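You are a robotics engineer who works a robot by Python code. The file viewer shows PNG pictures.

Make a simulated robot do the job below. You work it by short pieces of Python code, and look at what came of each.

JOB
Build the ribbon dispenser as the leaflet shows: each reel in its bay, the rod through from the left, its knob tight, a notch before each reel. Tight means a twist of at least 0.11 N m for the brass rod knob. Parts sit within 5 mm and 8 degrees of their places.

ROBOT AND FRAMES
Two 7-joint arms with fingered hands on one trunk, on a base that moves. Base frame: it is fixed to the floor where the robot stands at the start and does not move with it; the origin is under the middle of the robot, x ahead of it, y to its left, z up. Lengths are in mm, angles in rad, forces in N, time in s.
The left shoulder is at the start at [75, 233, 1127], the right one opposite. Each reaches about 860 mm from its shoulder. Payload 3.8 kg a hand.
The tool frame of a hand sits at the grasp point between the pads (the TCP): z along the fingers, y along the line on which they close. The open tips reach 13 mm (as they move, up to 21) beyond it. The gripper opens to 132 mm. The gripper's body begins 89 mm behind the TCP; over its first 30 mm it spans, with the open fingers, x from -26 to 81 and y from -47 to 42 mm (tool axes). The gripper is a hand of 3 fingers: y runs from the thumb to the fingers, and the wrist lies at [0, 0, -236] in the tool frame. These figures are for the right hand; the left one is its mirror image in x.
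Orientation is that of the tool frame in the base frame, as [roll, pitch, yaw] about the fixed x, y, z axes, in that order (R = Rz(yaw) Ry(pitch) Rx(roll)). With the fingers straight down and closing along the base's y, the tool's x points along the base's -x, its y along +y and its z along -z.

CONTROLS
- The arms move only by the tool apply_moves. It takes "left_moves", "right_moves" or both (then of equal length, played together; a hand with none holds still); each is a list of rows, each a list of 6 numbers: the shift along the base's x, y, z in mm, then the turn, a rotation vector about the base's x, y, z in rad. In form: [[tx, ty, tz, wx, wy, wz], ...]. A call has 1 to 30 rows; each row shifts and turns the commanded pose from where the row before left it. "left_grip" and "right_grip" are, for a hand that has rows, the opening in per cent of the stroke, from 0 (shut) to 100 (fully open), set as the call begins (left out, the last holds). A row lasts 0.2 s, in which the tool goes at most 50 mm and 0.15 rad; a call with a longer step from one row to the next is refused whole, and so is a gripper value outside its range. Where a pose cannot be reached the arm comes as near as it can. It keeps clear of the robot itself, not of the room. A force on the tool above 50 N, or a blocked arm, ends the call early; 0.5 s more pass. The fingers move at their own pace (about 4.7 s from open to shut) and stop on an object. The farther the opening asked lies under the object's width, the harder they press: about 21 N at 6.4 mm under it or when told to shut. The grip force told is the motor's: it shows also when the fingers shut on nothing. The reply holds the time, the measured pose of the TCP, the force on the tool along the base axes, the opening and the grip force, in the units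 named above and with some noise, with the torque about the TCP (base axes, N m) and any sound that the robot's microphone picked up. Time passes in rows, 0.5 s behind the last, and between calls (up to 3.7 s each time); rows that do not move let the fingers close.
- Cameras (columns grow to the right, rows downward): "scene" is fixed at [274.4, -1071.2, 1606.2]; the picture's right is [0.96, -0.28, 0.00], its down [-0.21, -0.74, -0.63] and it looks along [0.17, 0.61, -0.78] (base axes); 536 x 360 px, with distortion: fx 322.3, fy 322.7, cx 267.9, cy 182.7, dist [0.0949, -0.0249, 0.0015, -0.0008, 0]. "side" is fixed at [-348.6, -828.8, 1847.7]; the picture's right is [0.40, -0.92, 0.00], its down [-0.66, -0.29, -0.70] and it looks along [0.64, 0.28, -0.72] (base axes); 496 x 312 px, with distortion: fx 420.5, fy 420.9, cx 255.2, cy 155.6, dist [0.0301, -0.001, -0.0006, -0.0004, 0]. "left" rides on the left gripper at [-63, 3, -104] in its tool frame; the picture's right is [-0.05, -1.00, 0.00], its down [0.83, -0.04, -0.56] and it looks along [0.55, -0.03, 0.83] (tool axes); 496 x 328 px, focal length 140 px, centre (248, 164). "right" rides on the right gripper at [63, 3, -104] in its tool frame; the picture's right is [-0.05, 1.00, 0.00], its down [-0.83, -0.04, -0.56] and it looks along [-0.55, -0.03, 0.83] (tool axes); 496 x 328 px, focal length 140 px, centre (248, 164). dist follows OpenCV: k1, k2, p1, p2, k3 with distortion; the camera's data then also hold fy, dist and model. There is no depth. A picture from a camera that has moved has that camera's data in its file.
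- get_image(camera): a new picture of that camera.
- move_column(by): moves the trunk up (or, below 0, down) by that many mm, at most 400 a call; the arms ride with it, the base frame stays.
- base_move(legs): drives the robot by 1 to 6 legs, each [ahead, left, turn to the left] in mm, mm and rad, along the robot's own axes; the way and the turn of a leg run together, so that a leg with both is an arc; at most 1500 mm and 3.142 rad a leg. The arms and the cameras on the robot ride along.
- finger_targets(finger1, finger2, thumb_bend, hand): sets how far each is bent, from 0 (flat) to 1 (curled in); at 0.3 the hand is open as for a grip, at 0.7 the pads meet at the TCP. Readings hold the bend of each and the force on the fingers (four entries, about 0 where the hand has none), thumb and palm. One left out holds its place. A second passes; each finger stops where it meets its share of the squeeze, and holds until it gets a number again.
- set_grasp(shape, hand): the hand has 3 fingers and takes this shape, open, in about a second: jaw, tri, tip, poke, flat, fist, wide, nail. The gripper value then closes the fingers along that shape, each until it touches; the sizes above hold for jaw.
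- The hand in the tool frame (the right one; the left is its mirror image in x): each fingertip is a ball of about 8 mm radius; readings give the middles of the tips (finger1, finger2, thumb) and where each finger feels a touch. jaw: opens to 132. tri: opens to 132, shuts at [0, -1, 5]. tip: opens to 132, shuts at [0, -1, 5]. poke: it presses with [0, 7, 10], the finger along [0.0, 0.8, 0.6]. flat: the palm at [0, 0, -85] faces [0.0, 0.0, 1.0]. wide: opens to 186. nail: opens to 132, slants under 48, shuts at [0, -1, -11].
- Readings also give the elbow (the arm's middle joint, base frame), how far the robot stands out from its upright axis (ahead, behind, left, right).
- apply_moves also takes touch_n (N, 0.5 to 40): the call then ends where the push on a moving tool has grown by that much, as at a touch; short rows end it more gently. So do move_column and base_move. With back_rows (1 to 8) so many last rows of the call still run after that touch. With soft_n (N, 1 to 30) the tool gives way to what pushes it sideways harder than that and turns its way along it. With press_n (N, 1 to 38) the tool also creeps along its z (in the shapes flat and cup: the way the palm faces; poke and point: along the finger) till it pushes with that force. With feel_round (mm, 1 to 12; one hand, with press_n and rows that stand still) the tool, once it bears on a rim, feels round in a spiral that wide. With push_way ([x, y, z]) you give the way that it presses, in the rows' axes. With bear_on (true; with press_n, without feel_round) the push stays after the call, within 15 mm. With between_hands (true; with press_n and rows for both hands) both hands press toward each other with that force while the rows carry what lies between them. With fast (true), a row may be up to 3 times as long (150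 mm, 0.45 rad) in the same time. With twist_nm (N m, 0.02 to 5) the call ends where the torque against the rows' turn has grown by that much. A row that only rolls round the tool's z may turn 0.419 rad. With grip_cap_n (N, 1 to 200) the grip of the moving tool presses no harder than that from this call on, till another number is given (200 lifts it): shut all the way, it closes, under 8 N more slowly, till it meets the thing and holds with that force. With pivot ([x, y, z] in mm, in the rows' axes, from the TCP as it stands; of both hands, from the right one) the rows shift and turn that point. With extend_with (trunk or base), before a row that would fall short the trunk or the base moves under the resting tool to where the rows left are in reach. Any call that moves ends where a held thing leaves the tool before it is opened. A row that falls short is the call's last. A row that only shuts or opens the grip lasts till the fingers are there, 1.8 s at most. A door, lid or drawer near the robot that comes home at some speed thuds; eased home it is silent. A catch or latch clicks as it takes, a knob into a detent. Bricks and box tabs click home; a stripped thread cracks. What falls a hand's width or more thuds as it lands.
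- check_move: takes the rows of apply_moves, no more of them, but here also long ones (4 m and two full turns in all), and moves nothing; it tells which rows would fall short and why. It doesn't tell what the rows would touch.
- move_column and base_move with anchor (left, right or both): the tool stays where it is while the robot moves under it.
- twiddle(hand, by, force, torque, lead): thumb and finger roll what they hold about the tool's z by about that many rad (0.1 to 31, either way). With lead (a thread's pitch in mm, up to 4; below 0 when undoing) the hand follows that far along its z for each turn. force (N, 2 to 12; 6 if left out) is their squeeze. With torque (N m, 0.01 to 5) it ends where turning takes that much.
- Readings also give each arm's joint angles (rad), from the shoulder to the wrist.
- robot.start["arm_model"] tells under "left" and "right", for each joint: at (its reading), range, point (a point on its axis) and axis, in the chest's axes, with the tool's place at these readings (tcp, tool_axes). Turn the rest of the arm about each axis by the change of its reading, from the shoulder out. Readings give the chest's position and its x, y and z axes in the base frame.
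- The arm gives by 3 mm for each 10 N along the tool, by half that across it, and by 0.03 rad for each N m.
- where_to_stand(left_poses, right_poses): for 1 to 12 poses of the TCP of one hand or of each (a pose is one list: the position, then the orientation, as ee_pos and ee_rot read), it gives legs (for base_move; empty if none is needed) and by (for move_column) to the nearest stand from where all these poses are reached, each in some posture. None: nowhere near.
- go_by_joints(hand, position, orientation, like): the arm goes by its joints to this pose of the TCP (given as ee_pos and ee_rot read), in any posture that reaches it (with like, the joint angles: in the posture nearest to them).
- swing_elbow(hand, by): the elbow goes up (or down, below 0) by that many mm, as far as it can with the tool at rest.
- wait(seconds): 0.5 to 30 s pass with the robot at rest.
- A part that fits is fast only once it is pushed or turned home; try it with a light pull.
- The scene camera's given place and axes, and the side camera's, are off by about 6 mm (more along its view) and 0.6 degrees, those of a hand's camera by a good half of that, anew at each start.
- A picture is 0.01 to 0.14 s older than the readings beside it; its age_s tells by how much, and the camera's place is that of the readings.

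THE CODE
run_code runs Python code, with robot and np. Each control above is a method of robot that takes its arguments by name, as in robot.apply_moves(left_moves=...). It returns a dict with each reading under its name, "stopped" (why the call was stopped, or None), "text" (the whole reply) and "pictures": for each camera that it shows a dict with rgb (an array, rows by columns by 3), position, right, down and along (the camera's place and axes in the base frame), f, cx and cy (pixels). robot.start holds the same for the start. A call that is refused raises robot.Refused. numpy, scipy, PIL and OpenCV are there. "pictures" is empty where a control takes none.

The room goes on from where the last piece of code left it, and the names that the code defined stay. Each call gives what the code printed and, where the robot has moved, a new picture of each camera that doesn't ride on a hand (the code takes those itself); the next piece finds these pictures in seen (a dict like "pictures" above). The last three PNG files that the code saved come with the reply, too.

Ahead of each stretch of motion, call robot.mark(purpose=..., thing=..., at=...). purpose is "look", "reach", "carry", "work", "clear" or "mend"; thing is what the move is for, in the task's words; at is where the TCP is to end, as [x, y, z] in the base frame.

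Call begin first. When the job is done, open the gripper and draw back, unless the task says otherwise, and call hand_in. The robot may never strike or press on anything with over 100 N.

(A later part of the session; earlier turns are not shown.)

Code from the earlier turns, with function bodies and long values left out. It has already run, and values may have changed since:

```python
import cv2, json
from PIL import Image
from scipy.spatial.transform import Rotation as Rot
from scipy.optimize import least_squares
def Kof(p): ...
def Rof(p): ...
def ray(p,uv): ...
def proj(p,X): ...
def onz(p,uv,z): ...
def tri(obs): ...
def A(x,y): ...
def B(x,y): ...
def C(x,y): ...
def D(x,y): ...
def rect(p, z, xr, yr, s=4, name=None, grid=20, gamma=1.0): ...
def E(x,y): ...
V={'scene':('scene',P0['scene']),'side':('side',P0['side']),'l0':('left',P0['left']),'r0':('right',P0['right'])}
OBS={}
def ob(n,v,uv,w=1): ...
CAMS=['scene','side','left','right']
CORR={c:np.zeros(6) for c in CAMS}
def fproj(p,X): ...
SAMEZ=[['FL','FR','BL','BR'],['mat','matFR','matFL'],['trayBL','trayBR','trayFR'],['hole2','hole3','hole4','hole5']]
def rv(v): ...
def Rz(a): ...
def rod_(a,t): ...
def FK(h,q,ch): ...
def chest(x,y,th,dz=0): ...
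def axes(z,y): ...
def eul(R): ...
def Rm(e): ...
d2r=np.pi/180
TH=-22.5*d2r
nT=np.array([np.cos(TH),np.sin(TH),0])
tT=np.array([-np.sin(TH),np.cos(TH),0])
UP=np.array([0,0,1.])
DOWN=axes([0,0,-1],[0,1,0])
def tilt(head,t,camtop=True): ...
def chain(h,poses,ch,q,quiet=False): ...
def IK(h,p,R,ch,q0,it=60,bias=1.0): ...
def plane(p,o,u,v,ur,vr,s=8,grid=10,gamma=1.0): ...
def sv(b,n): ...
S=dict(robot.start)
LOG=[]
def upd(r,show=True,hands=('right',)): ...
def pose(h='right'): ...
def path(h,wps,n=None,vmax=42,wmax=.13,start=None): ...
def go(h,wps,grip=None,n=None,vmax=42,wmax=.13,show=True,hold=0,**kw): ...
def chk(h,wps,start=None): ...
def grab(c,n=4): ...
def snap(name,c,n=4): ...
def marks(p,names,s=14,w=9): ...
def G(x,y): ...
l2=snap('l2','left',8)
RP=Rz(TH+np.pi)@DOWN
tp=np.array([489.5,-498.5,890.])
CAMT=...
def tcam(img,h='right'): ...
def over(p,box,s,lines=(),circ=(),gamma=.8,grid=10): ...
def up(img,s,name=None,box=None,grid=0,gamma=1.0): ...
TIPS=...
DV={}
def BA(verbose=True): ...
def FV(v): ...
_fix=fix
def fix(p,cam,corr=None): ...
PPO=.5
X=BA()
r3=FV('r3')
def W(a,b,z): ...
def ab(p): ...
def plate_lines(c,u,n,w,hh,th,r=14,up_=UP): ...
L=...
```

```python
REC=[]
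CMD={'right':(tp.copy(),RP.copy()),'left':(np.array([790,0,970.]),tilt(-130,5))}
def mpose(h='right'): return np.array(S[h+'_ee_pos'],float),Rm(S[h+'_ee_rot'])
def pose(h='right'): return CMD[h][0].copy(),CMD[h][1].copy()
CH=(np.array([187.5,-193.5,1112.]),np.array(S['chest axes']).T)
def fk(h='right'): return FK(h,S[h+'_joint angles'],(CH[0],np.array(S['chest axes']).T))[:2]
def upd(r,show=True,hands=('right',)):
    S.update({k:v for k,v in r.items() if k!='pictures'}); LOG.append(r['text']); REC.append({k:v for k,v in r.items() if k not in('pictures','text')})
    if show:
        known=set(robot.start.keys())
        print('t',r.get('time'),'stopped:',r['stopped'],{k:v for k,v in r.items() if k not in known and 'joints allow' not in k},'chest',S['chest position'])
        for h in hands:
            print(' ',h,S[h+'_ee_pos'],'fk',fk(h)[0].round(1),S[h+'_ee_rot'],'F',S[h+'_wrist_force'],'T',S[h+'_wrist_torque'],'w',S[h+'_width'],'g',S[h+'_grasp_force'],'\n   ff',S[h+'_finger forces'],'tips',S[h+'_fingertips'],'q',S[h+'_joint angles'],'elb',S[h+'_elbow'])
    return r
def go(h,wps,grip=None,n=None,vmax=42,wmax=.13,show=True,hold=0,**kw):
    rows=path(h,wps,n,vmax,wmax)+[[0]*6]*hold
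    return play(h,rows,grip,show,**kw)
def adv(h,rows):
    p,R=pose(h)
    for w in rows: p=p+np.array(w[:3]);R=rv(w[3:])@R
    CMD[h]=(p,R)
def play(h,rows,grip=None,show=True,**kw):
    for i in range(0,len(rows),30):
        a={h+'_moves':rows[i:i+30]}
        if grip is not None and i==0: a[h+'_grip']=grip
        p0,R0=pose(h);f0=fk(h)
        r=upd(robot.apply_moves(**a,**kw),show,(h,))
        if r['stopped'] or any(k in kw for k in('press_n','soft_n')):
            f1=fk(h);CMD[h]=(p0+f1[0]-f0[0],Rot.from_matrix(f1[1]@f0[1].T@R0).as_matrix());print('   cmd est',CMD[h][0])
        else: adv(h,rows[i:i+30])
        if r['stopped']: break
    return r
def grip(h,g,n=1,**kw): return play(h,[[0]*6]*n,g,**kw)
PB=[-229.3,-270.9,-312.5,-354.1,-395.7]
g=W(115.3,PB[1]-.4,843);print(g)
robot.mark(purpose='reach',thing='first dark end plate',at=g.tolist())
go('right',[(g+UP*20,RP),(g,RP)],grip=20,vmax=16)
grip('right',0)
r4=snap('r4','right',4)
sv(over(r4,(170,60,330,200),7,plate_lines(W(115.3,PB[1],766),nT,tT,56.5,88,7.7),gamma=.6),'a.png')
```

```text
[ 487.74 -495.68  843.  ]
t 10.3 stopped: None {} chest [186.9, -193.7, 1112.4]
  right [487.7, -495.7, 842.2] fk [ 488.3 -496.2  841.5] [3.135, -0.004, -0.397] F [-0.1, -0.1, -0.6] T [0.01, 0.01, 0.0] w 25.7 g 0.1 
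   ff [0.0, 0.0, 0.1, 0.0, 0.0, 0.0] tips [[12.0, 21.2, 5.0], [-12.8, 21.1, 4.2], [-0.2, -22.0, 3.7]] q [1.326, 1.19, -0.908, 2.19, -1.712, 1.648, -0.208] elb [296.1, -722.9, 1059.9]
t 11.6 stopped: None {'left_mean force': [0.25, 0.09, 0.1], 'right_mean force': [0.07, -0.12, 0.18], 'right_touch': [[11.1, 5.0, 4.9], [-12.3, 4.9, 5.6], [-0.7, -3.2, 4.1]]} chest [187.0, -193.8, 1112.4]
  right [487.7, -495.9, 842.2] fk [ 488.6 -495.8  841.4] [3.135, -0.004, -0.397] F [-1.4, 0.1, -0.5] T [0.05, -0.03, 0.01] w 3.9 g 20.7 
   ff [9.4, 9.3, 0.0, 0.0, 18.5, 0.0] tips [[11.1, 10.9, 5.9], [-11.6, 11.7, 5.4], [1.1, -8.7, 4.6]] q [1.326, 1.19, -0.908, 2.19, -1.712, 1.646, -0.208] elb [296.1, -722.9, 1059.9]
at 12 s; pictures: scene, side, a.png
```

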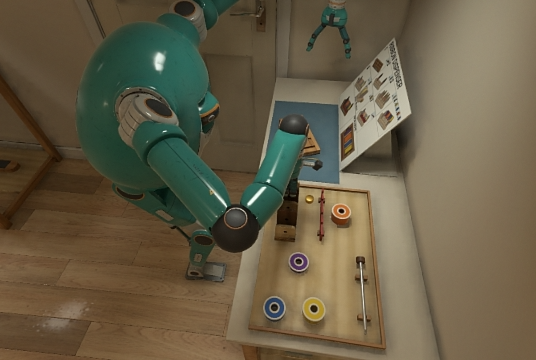

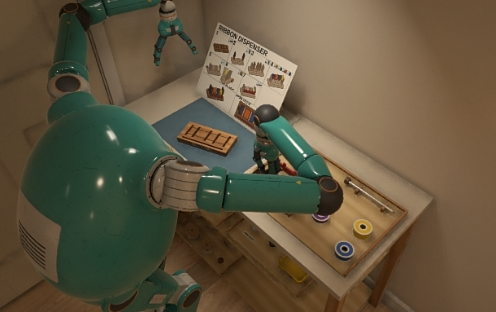

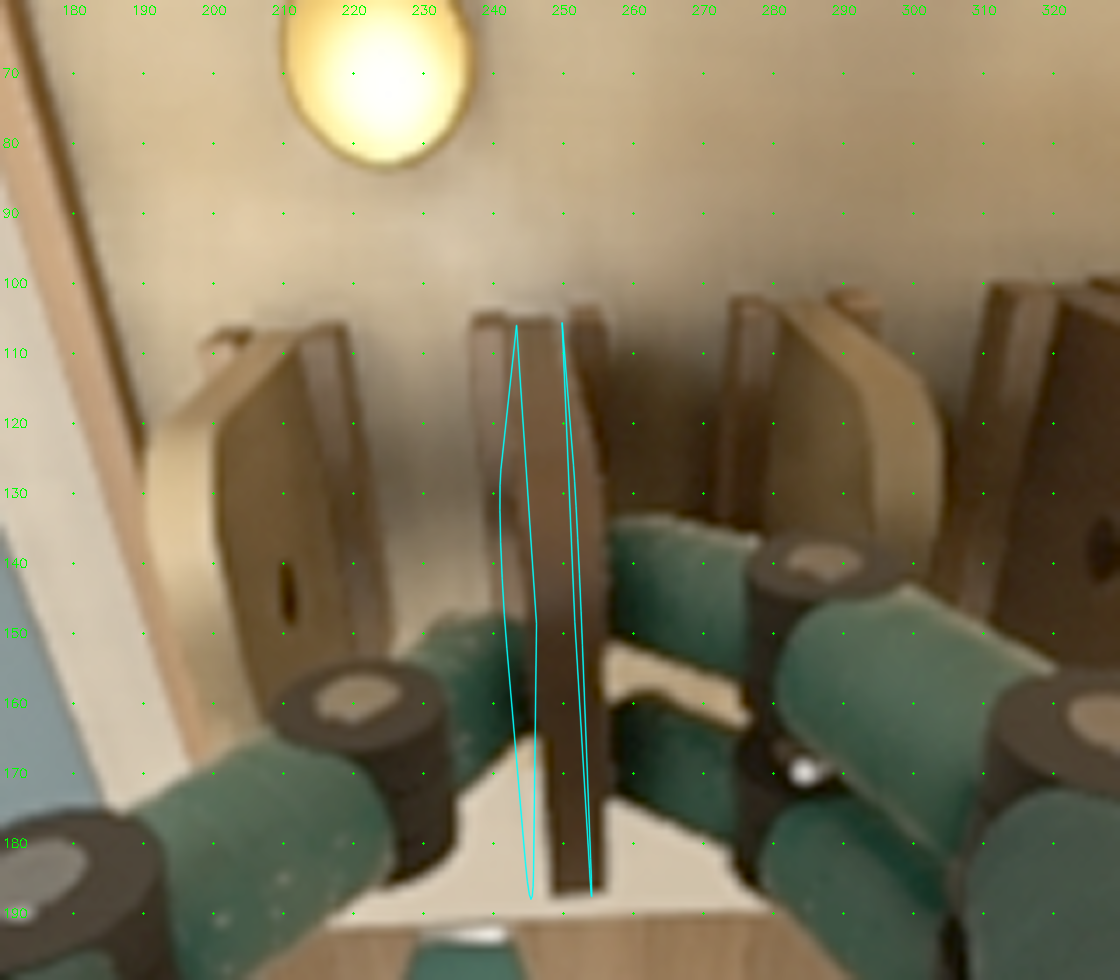

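```python
YB=-0.35*d2r
RS=Rz(YB+np.pi)@DOWN
robot.mark(purpose='carry',thing='first dark end plate to the left slot',at=[624.3,-130.2,848])
go('right',[(g+UP*30,RP)],vmax=14,show=False)
go('right',[(g+UP*88,RP),([580,-300,925],Rz(TH/3+np.pi)@DOWN),([624.3,-130.2,877],RS)])
r5=snap('r5','right',6);l5=snap('l5','left',4)
up(r5['rgb'],3,'a.png',grid=20,gamma=.8)
up(r5['rgb'],9,'b.png',(190,80,330,200),10,gamma=.6)
up(l5['rgb'],9,'c.png',(190,140,300,240),10,gamma=.6)
```

```text
t 16.0 stopped: None {'right_touch': [[11.5, 4.8, 4.9], [-12.3, 5.6, 5.3], [0.6, -3.4, 4.6]]} chest [187.0, -193.8, 1112.2]
  right [624.9, -131.0, 877.5] fk [ 623.9 -131.1  876.8] [3.141, -0.002, -0.008] F [-0.4, -0.4, 0.3] T [-0.02, 0.03, 0.01] w 3.9 g 21.2 
   ff [9.4, 9.6, 0.0, 0.0, 19.0, 0.0] tips [[11.1, 10.9, 5.9], [-11.6, 11.7, 5.4], [-0.4, -8.1, 3.7]] q [1.963, 0.086, -1.22, 1.166, -1.669, 1.62, -0.382] elb [484.9, -392.3, 1101.4]
at 16 s; pictures: scene, side, a.png, b.png, c.png
```

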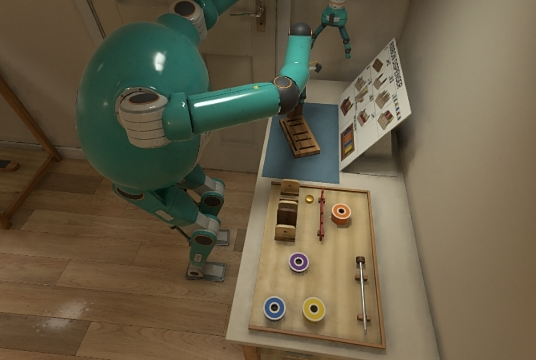

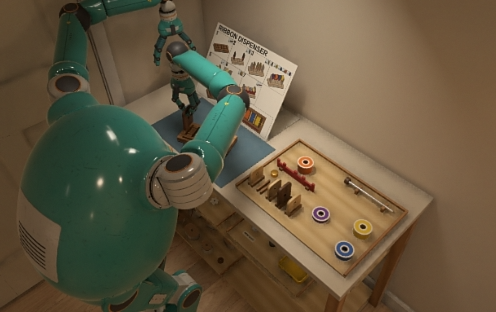

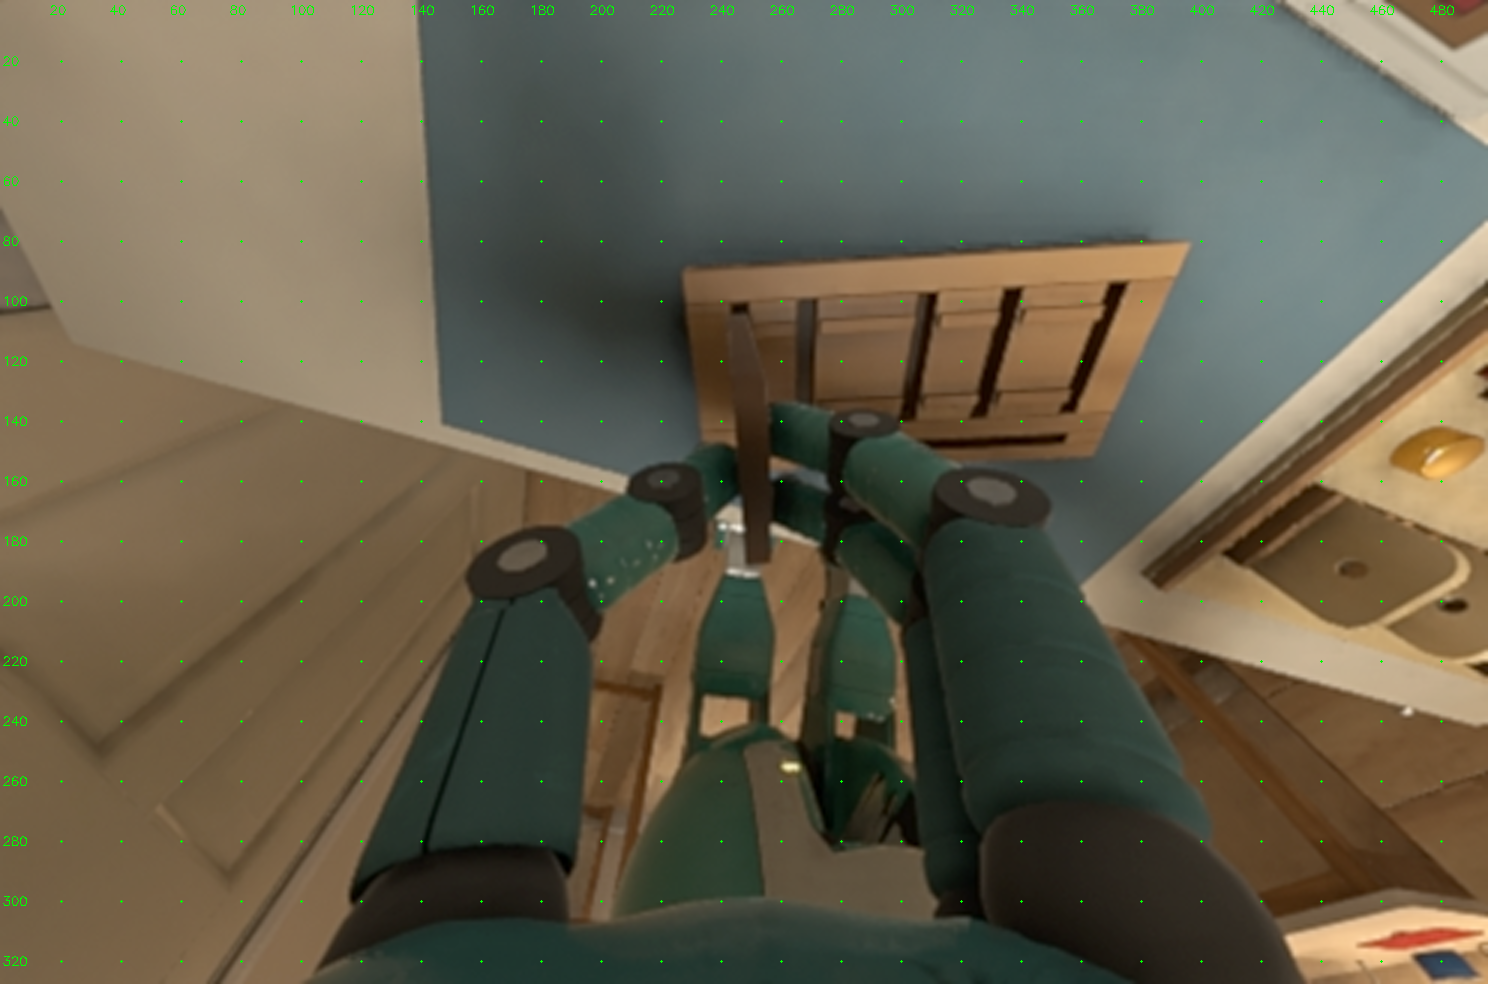

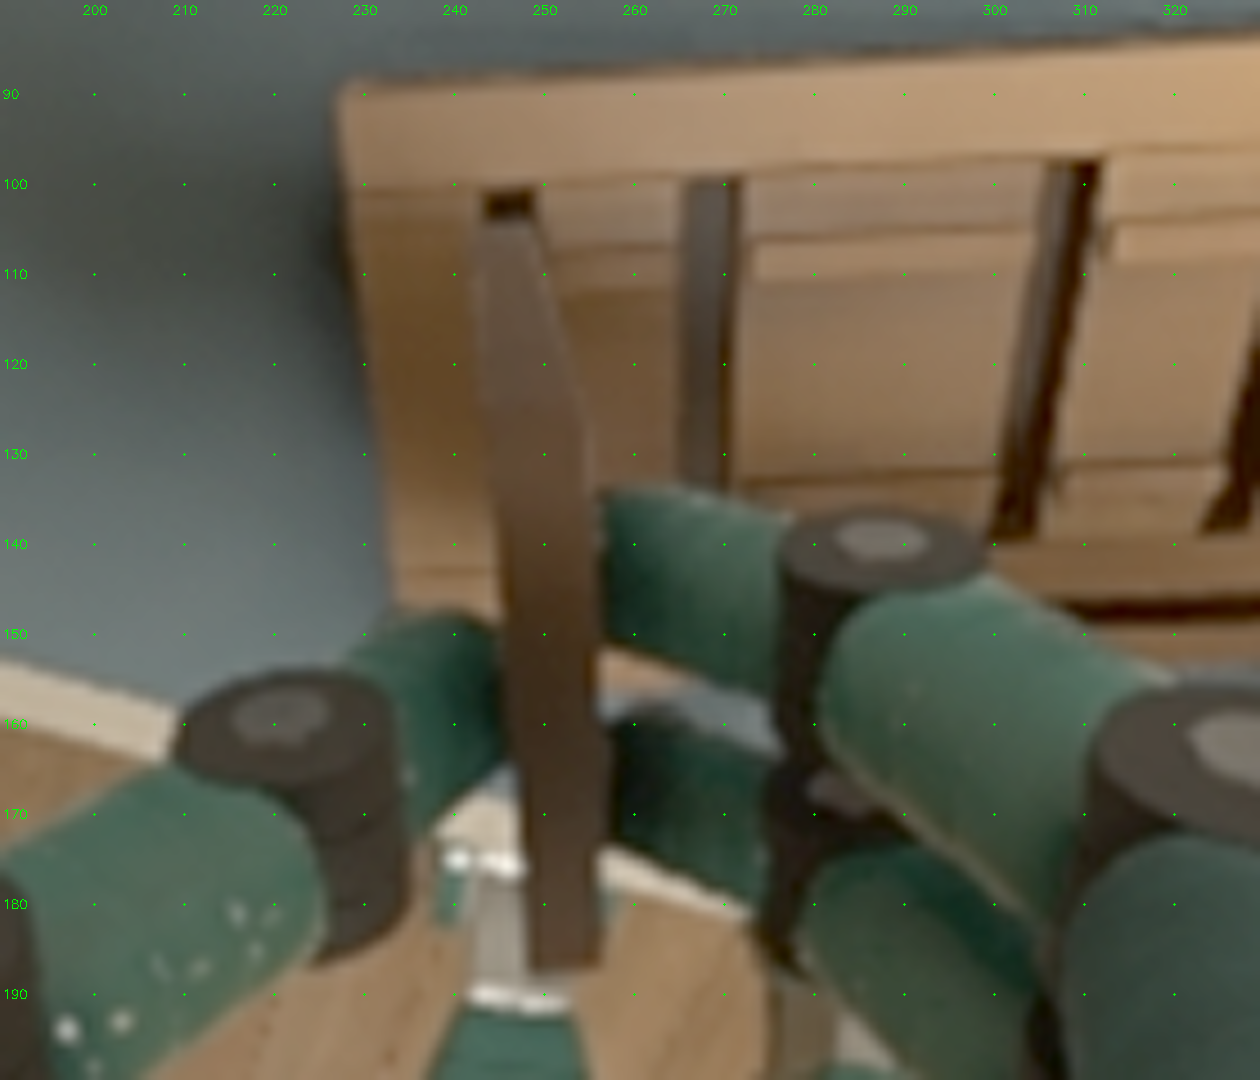

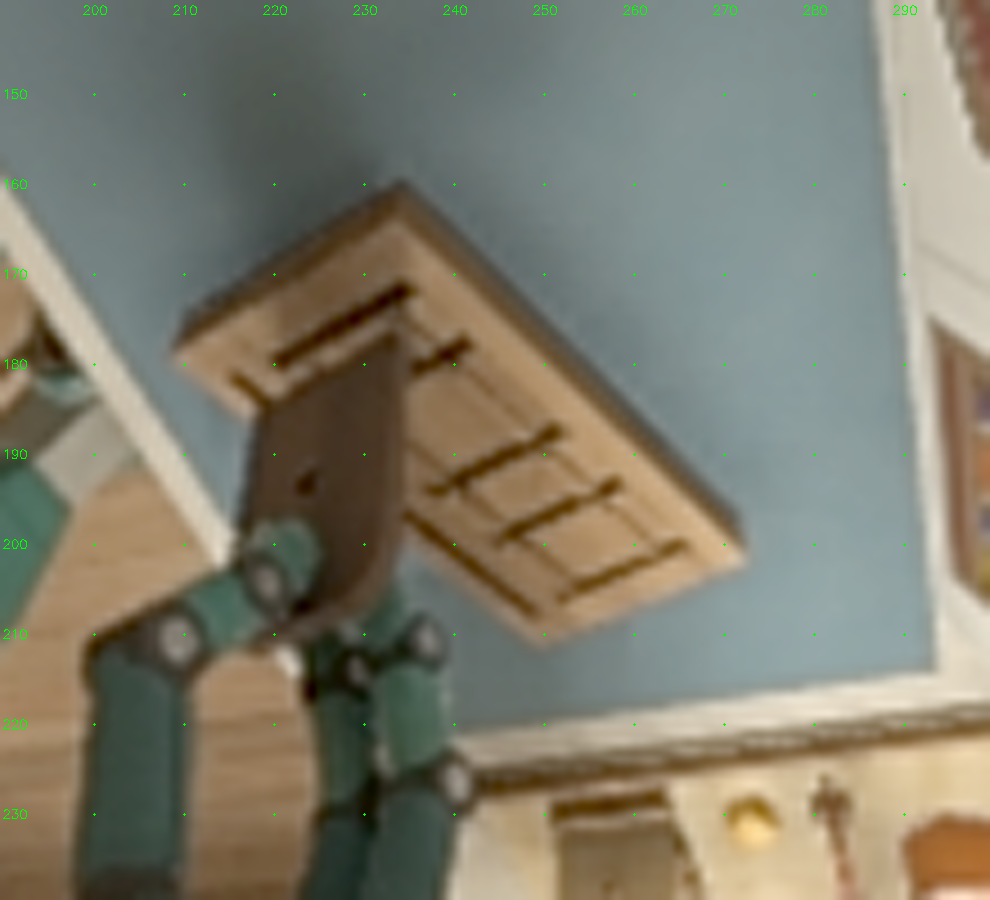

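```python
sv(marks(r5,['BL','BR','FR','matFL','matFR']),'c.png')
for n,uv in {'BL':(226.9,88.6),'BR':(396.6,80.3),'FR':(364.2,151.7),'matFL':(146.6,140.9)}.items(): ob(n,'r5',uv)
X=BA(False);r5=FV('r5');print(CORR['right'],DV,[X[k] for k in('FL','BL','BR','FR')])
ZB=X['FL'][2]
print('slot end',onz(r5,(246.0,100.5),ZB),'plate corner',onz(r5,(246.0,103.9),801),onz(r5,(252.2,187.2),886),onz(r5,(249.9,130),878))
sv(plane(r5,[0,0,ZB],[0,-1,0],[1,0,0],(95,325),(555,680),6,10,.8),'a.png')
l5=fix(V['l5'][1],'left',CORR['left']+DV['l2']);l5.update({k:FV('l2')[k] for k in('position','right','down','along')})
print(onz(l5,(233.3,176.7),801),onz(l5,(218.3,185),801),onz(l5,(235.2,171.6),ZB),onz(l5,(220,179.9),ZB))
s5=snap('s5','side',4);c5=snap('c5','scene',4)
sv(np.hstack([plane(p,[0,-134,0],[1,0,0],UP,(560,690),(770,980),5,10,.6) for p in(s5,c5)]),'b.png')
```

```text
cost 50.996719737410245
[-0.84 -0.91  4.97  0.    0.   -0.  ] {'l0': array([-0.26, -0.02, -0.49,  0.  , -0.  , -0.  ]), 'r0': array([ 0.36,  0.19,  0.31, -0.  , -0.  ,  0.  ]), 'l1': array([-0.6 ,  0.39,  0.49, -0.  , -0.  ,  0.  ]), 'r1': array([-0.43,  0.1 , -0.53,  0.  ,  0.  , -0.  ]), 'l2': array([ 1.22, -0.07, -0.1 , -0.  ,  0.  , -0.  ]), 'r3': array([ 0.38, -0.09,  0.39,  0.  , -0.  ,  0.  ]), 'r5': array([ 0.38,  0.26,  0.52,  0.  ,  0.  , -0.  ])} [array([ 570.77, -106.81,  783.94]), array([ 667.03, -107.15,  783.92]), array([ 665.18, -309.73,  783.92]), array([ 569.07, -309.35,  784.18])]
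slot end [ 652.99 -129.75  783.94] plate corner [ 652.09 -129.84  801.  ] [ 599.11 -132.72  886.  ] [ 648.26 -133.13  878.  ]
[ 647.04 -130.14  801.  ] [ 591.96 -129.86  801.  ] [ 651.95 -130.22  783.94] [ 595.72 -128.96  783.94]
at 16 s; pictures: c.png, a.png, b.png
```

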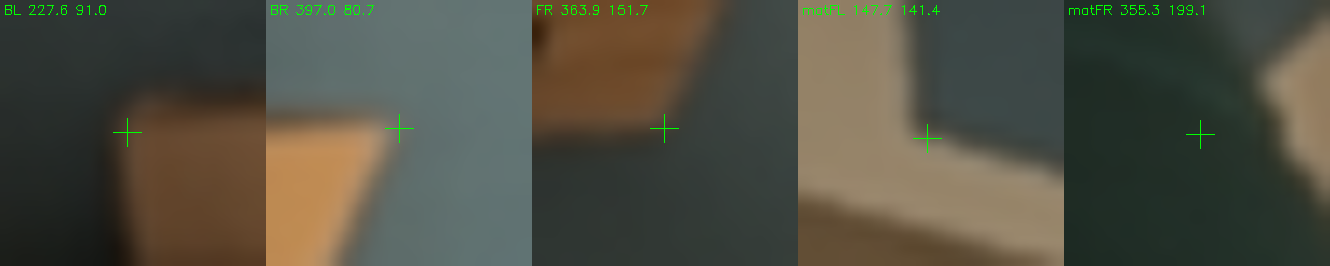

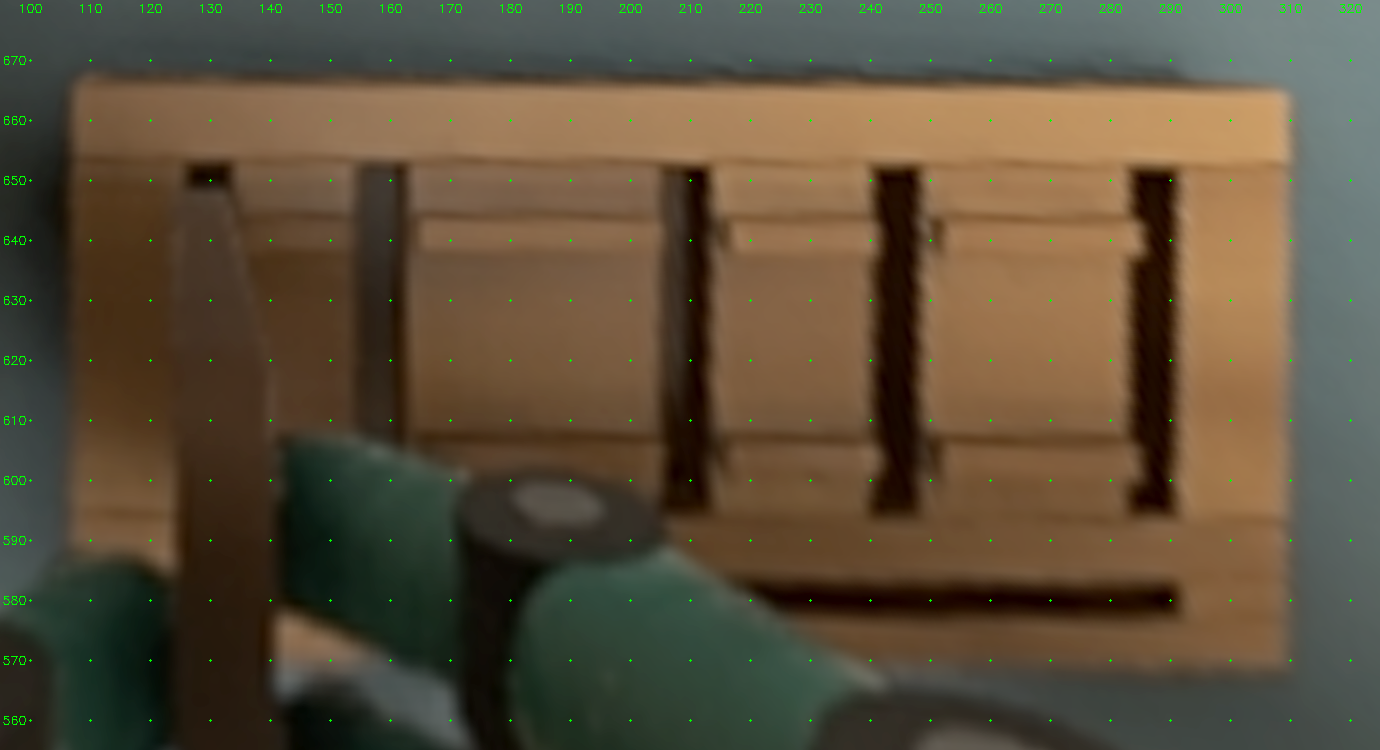

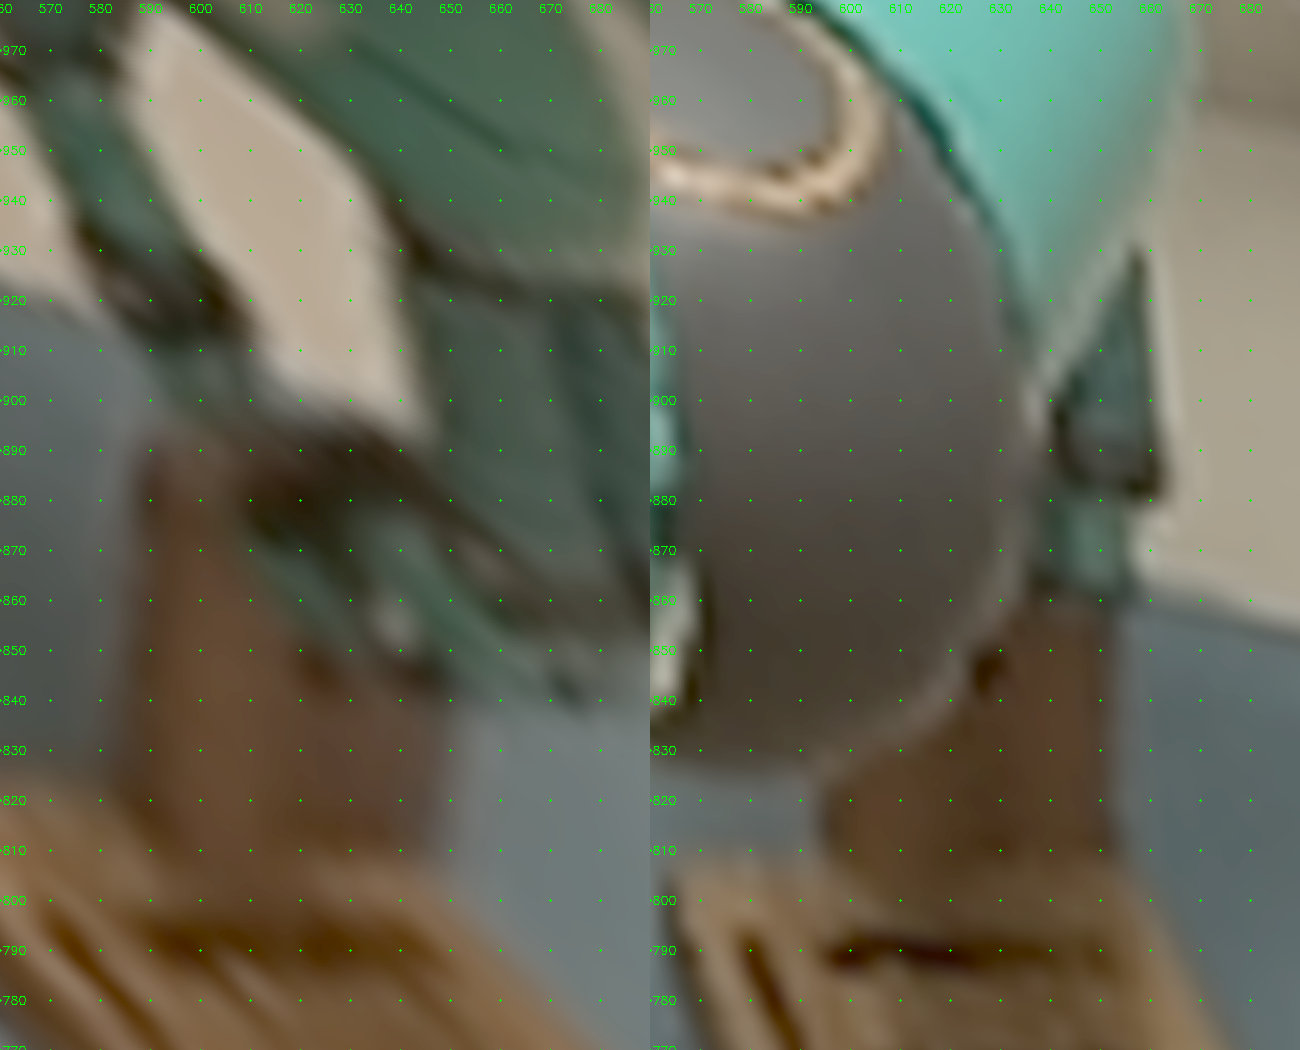

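```python
def about(p,R,c,w):
    Q=rv(w);return np.array(c)+Q@(p-np.array(c)),Q@R
p,R=pose();p1,R1=about(p,R,[624.3,-129.8,801],[-2.3*d2r,0,0]);p1+=[-.2,.1,0];print(p1)
go('right',[(p1-UP*13,R1)],vmax=8,wmax=.03)
go('right',[(p1-UP*36,R1)],vmax=3,touch_n=4)
r6=snap('r6','right',3)
sv(np.hstack([up(r6['rgb'],7,None,(190,80,300,200),10,gamma=.6),up(grab('left',3)['rgb'],7,None,(190,130,300,250),10,gamma=.6)]),'a.png')
```

```text
[ 624.1  -127.05  876.95]
t 17.2 stopped: None {'right_touch': [[11.6, 4.7, 4.2], [-10.9, 4.5, 4.9], [0.1, -3.6, 3.9]]} chest [187.1, -193.9, 1112.2]
  right [625.5, -126.7, 864.0] fk [ 624.9 -127.9  863.7] [3.104, 0.001, -0.007] F [-0.2, 0.0, 0.7] T [-0.02, -0.01, -0.04] w 3.9 g 21.2 
   ff [9.5, 9.5, 0.0, 0.0, 19.0, 0.0] tips [[11.1, 10.9, 5.9], [-11.6, 11.7, 5.4], [-0.4, -8.1, 3.7]] q [1.965, 0.044, -1.248, 1.11, -1.681, 1.621, -0.393] elb [481.3, -383.4, 1098.6]
t 18.9 stopped: stopped in row 6 (right hand): the force on the tool changed by as much as was asked; the commanded pose now lies on the row's line, as far along as the tool got {'right_touch': [[12.0, 5.2, 4.0], [-11.6, 5.1, 4.4], [-0.1, -2.7, 3.8]], 'stopped in row 6 (right hand)': "the force on the tool changed by as much as was asked; the commanded pose now lies on the row's line, as far along as the tool got"} chest [186.9, -193.8, 1112.1]
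  right [623.7, -126.9, 856.1] fk [ 623.9 -126.8  856.5] [3.104, 0.001, -0.005] F [-0.8, -0.2, 1.3] T [-0.02, -0.03, 0.0] w 4.1 g 21.6 
   ff [10.4, 10.3, 0.0, 0.0, 20.6, 0.0] tips [[11.1, 10.9, 5.9], [-11.6, 11.7, 5.4], [-0.4, -8.1, 3.7]] q [1.955, 0.04, -1.258, 1.112, -1.688, 1.609, -0.391] elb [481.4, -381.4, 1094.4]
   cmd est [ 623.09 -125.99  856.8 ]
at 19 s; pictures: scene, side, a.png
```

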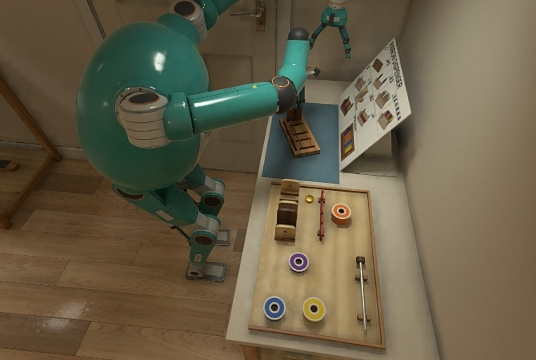

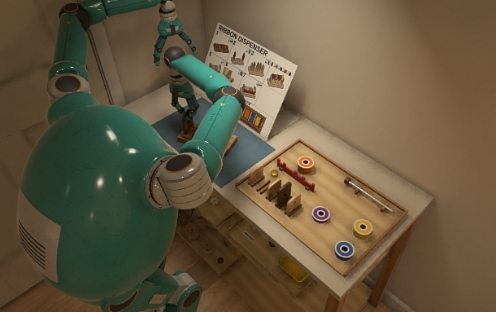

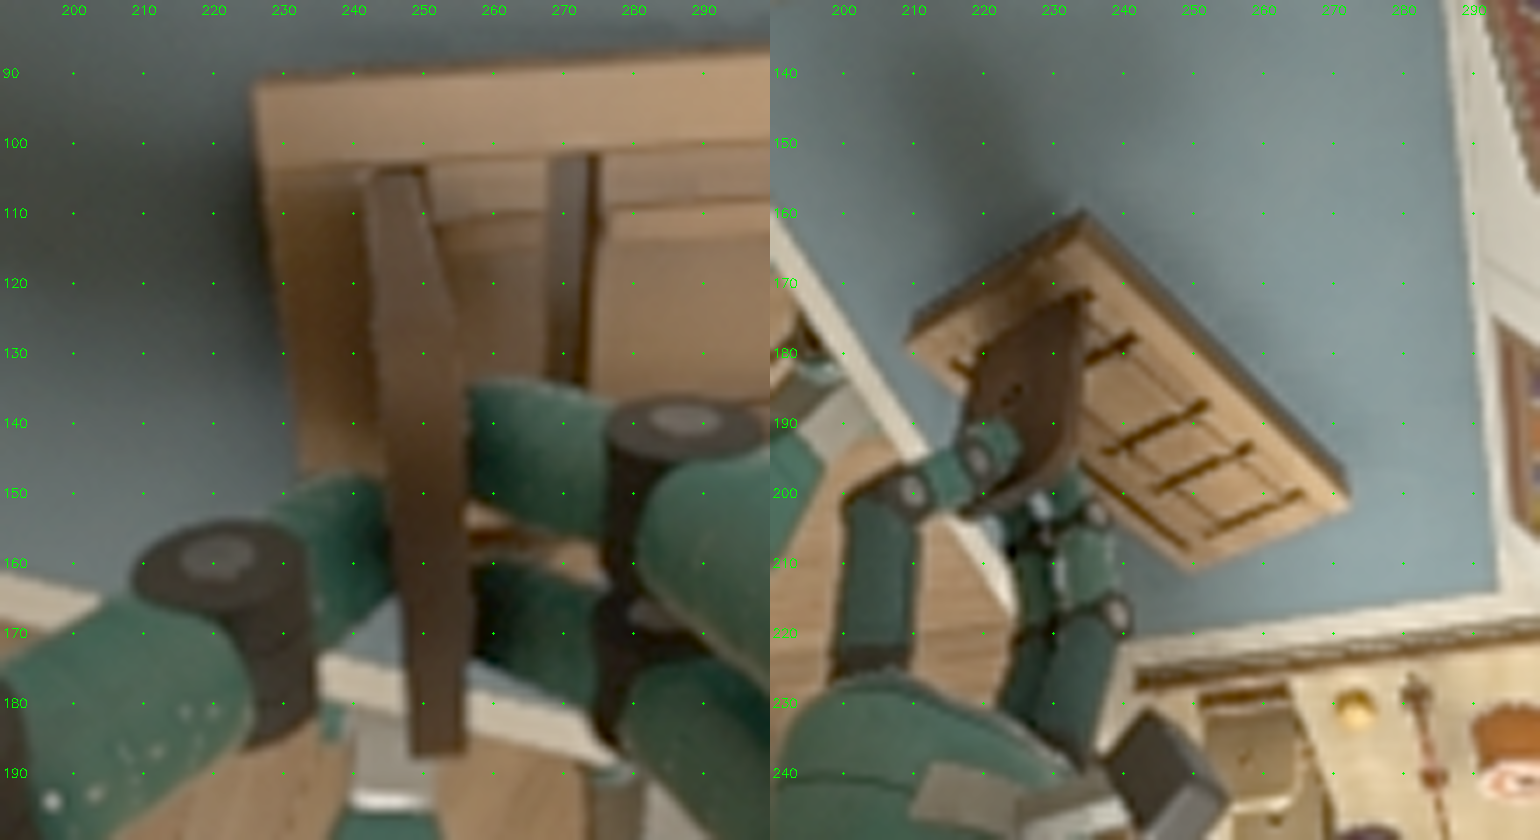

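```python
CMD['right']=(np.array([p1[0],p1[1],856.5]),R1)
def play(h,rows,grip=None,show=True,**kw):
    for i in range(0,len(rows),30):
        rr=rows[i:i+30];a={h+'_moves':rr}
        if grip is not None and i==0: a[h+'_grip']=grip
        p0,R0=pose(h)
        r=upd(robot.apply_moves(**a,**kw),show,(h,))
        pm=(fk(h)[0]+mpose(h)[0])/2;Rmm=mpose(h)[1]
        if any(k in kw for k in('feel_round','soft_n')): CMD[h]=(pm,Rmm)
        elif 'press_n' in kw:
            adv(h,rr);p,R=pose(h);d=np.array(kw.get('push_way',R[:,2]),float);d/=np.linalg.norm(d);CMD[h]=(p+d*((pm-p)@d),R)
        elif r['stopped']:
            best=None;p,R=p0,R0
            for w in rr:
                for k in range(20):
                    p=p+np.array(w[:3])/20;R=rv(np.array(w[3:])/20)@R
                    c=np.sum((p-pm)**2)+np.sum((200*Rot.from_matrix(R@Rmm.T).as_rotvec())**2)
                    if best is None or c<best[0]: best=(c,p,R)
            CMD[h]=best[1:] if best[0]<100 else (pm,Rmm)
        else: adv(h,rr)
        if r['stopped']: break
    if show: print('   cmd',CMD[h][0])
    return r
def upd(r,show=True,hands=('right',)):
    S.update({k:v for k,v in r.items() if k!='pictures'}); LOG.append(r['text']); REC.append({k:v for k,v in r.items() if k not in('pictures','text')})
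    known=set(robot.start.keys())
    ex={k:v for k,v in r.items() if k not in known and 'joints allow' not in k and not k.startswith('stopped')}
    if show:
        print('t',r.get('time'),'stopped:',r['stopped'],ex,'chest',S['chest position'])
        for h in hands:
            print(' ',h,S[h+'_ee_pos'],'fk',fk(h)[0].round(1),S[h+'_ee_rot'],'F',S[h+'_wrist_force'],'T',S[h+'_wrist_torque'],'w',S[h+'_width'],'g',S[h+'_grasp_force'],'\n   ff',S[h+'_finger forces'],'tips',S[h+'_fingertips'],'q',S[h+'_joint angles'],'elb',S[h+'_elbow'])
    else:
        ex={k:v for k,v in ex.items() if 'touch' not in k and 'mean force' not in k}
        if r['stopped'] or ex: print('t',r.get('time'),r['stopped'],ex)
    return r
r6=snap('r6','right',10)
sv(np.hstack([up(r6['rgb'],20,None,(232,92,262,122),5,gamma=.7),up(r5['rgb'],20,None,(232,92,262,122),5,gamma=.7)]),'a.png')
```

```text
at 19 s; pictures: a.png
```

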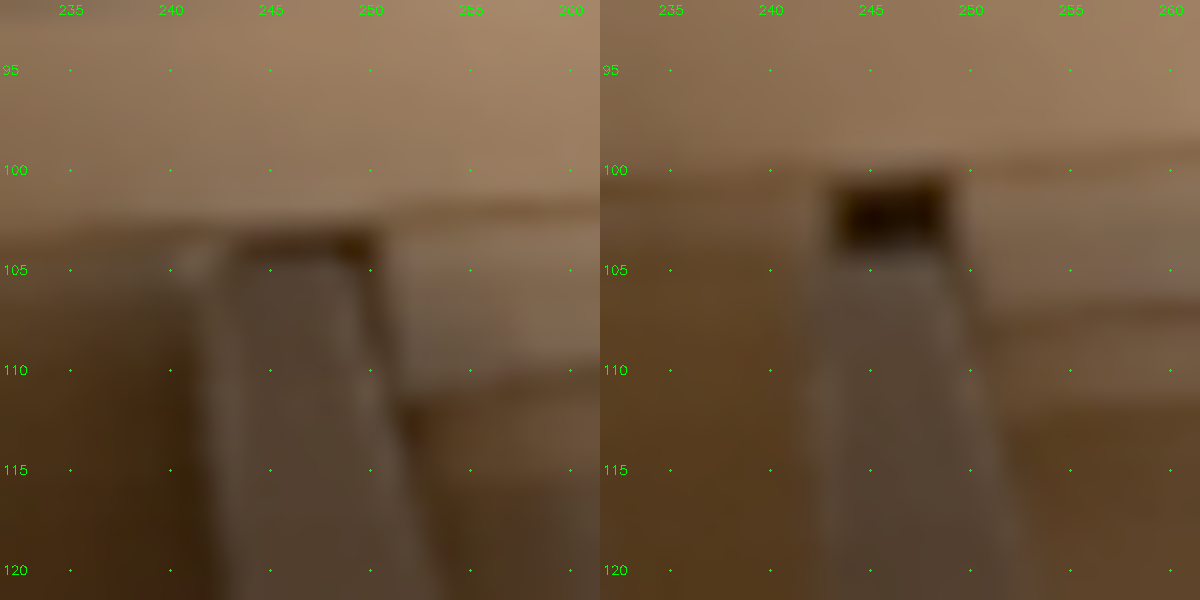

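```python
rows=[[.4,-.5,1.2,0,0,0],[.5,-.8,0,0,0,0],[0,0,-1,0,0,0]]+[[0,0,-2.5,0,0,0]]*7
play('right',rows,touch_n=6)
r6=snap('r6','right',6)
sv(np.hstack([up(r6['rgb'],20,None,(232,92,262,122),5,gamma=.7),up(grab('left',3)['rgb'],6,None,(190,140,300,240),10,gamma=.6)]),'a.png')
```

```text
t 21.7 stopped: stopped in row 10 (right hand): the force on the tool changed by as much as was asked; the commanded pose now lies on the row's line, as far along as the tool got {'right_touch': [[10.9, 4.7, 4.0], [-12.6, 4.3, 3.4], [-0.4, -2.5, 3.3]]} chest [186.9, -193.8, 1112.1]
  right [623.7, -128.1, 843.1] fk [ 624.8 -127.8  843.1] [3.104, 0.001, -0.005] F [-0.6, 0.5, 1.2] T [-0.04, -0.02, -0.02] w 4.1 g 21.0 
   ff [10.5, 10.3, 0.0, 0.0, 20.7, 0.1] tips [[11.1, 10.9, 5.9], [-11.6, 11.7, 5.4], [-0.4, -8.1, 3.7]] q [1.936, 0.035, -1.276, 1.105, -1.7, 1.588, -0.396] elb [482.2, -379.6, 1086.9]
   cmd [ 625.   -128.35  843.07]
at 22 s; pictures: scene, side, a.png
```

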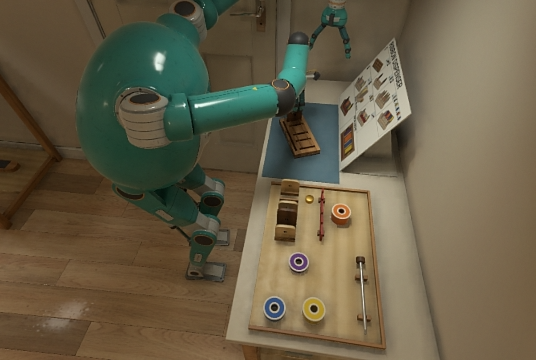

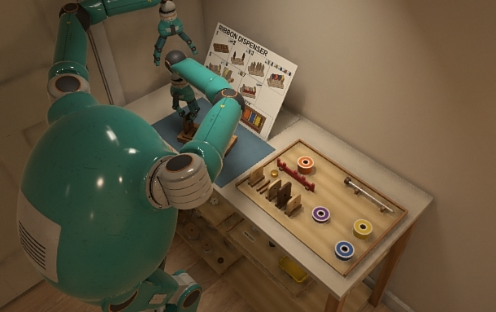

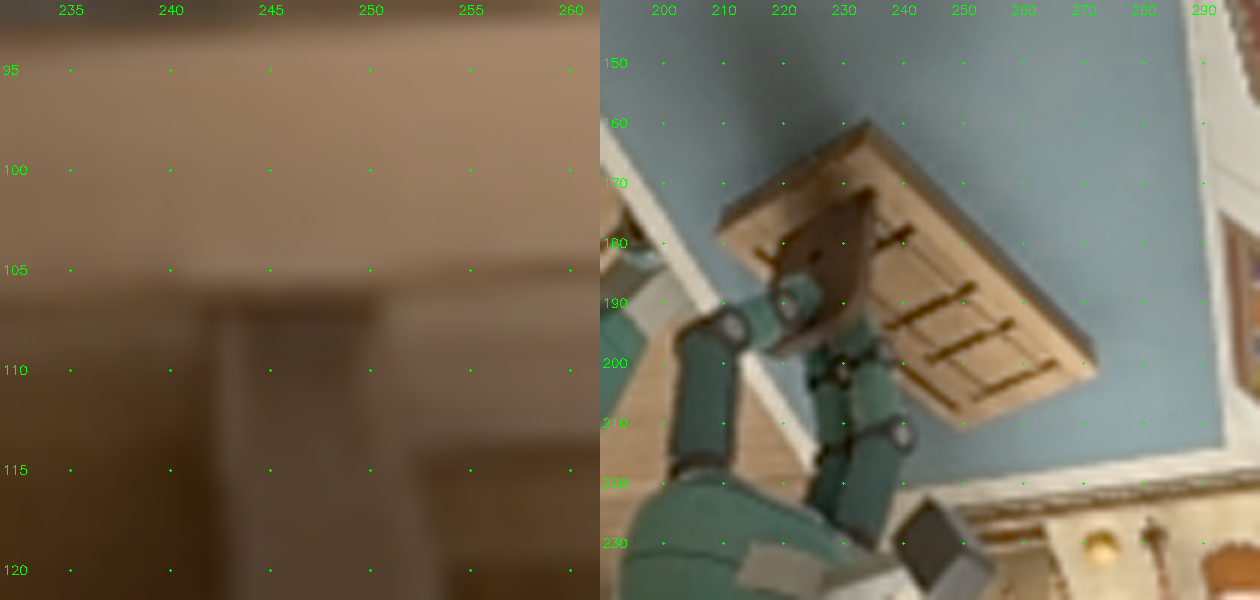

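```python
robot.mark(purpose='work',thing='press the left end plate home',at=[625,-128.4,842])
r=play('right',[[0]*6]*5,press_n=16,push_way=[0,0,-1])
a=grab('right',6)
r=play('right',[[0,0,1.2,0,0,0]]*5+[[0]*6]*2)
b=grab('right',6)
sv(np.hstack([up(q['rgb'],9,None,(220,85,280,195),5,gamma=.7) for q in(r6,a,b)]),'a.png')
```

```text
t 23.1 stopped: None {'left_mean force': [0.15, -0.24, 0.11], 'right_mean force': [0.06, -0.07, 6.32], 'right_touch': [[11.6, 4.1, 4.2], [-11.7, 4.7, 4.4], [0.3, -2.1, 4.6]]} chest [186.9, -193.8, 1112.2]
  right [623.6, -128.1, 832.9] fk [ 624.7 -128.3  832.8] [3.107, -0.001, -0.009] F [0.0, -1.0, 4.7] T [0.02, 0.06, -0.02] w 4.3 g 21.5 
   ff [10.2, 10.1, 0.0, 0.0, 20.3, 0.0] tips [[11.6, 10.3, 3.5], [-11.6, 11.7, 5.4], [-0.4, -8.1, 3.7]] q [1.92, 0.031, -1.288, 1.101, -1.71, 1.573, -0.398] elb [477.3, -380.7, 1083.1]
   cmd [ 625.   -128.35  832.87]
t 24.6 stopped: None {'left_mean force': [-0.14, -0.18, -0.23], 'right_mean force': [-0.26, -0.21, -0.78], 'right_touch': [[11.8, 5.9, 4.3], [-12.1, 5.6, 4.1], [-0.3, -3.0, 4.2]]} chest [187.0, -193.8, 1112.2]
  right [624.2, -128.0, 837.6] fk [ 624.  -127.9  837.3] [3.104, -0.002, -0.008] F [-1.0, -0.3, -0.6] T [0.02, 0.03, 0.03] w 4.2 g 20.4 
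   ff [10.2, 10.2, 0.0, 0.1, 20.4, 0.0] tips [[11.6, 10.3, 3.5], [-12.7, 10.3, 5.1], [-0.4, -8.9, 4.2]] q [1.927, 0.033, -1.283, 1.105, -1.705, 1.58, -0.396] elb [482.3, -381.5, 1082.8]
   cmd [ 625.   -128.35  838.87]
at 25 s; pictures: scene, side, a.png
```

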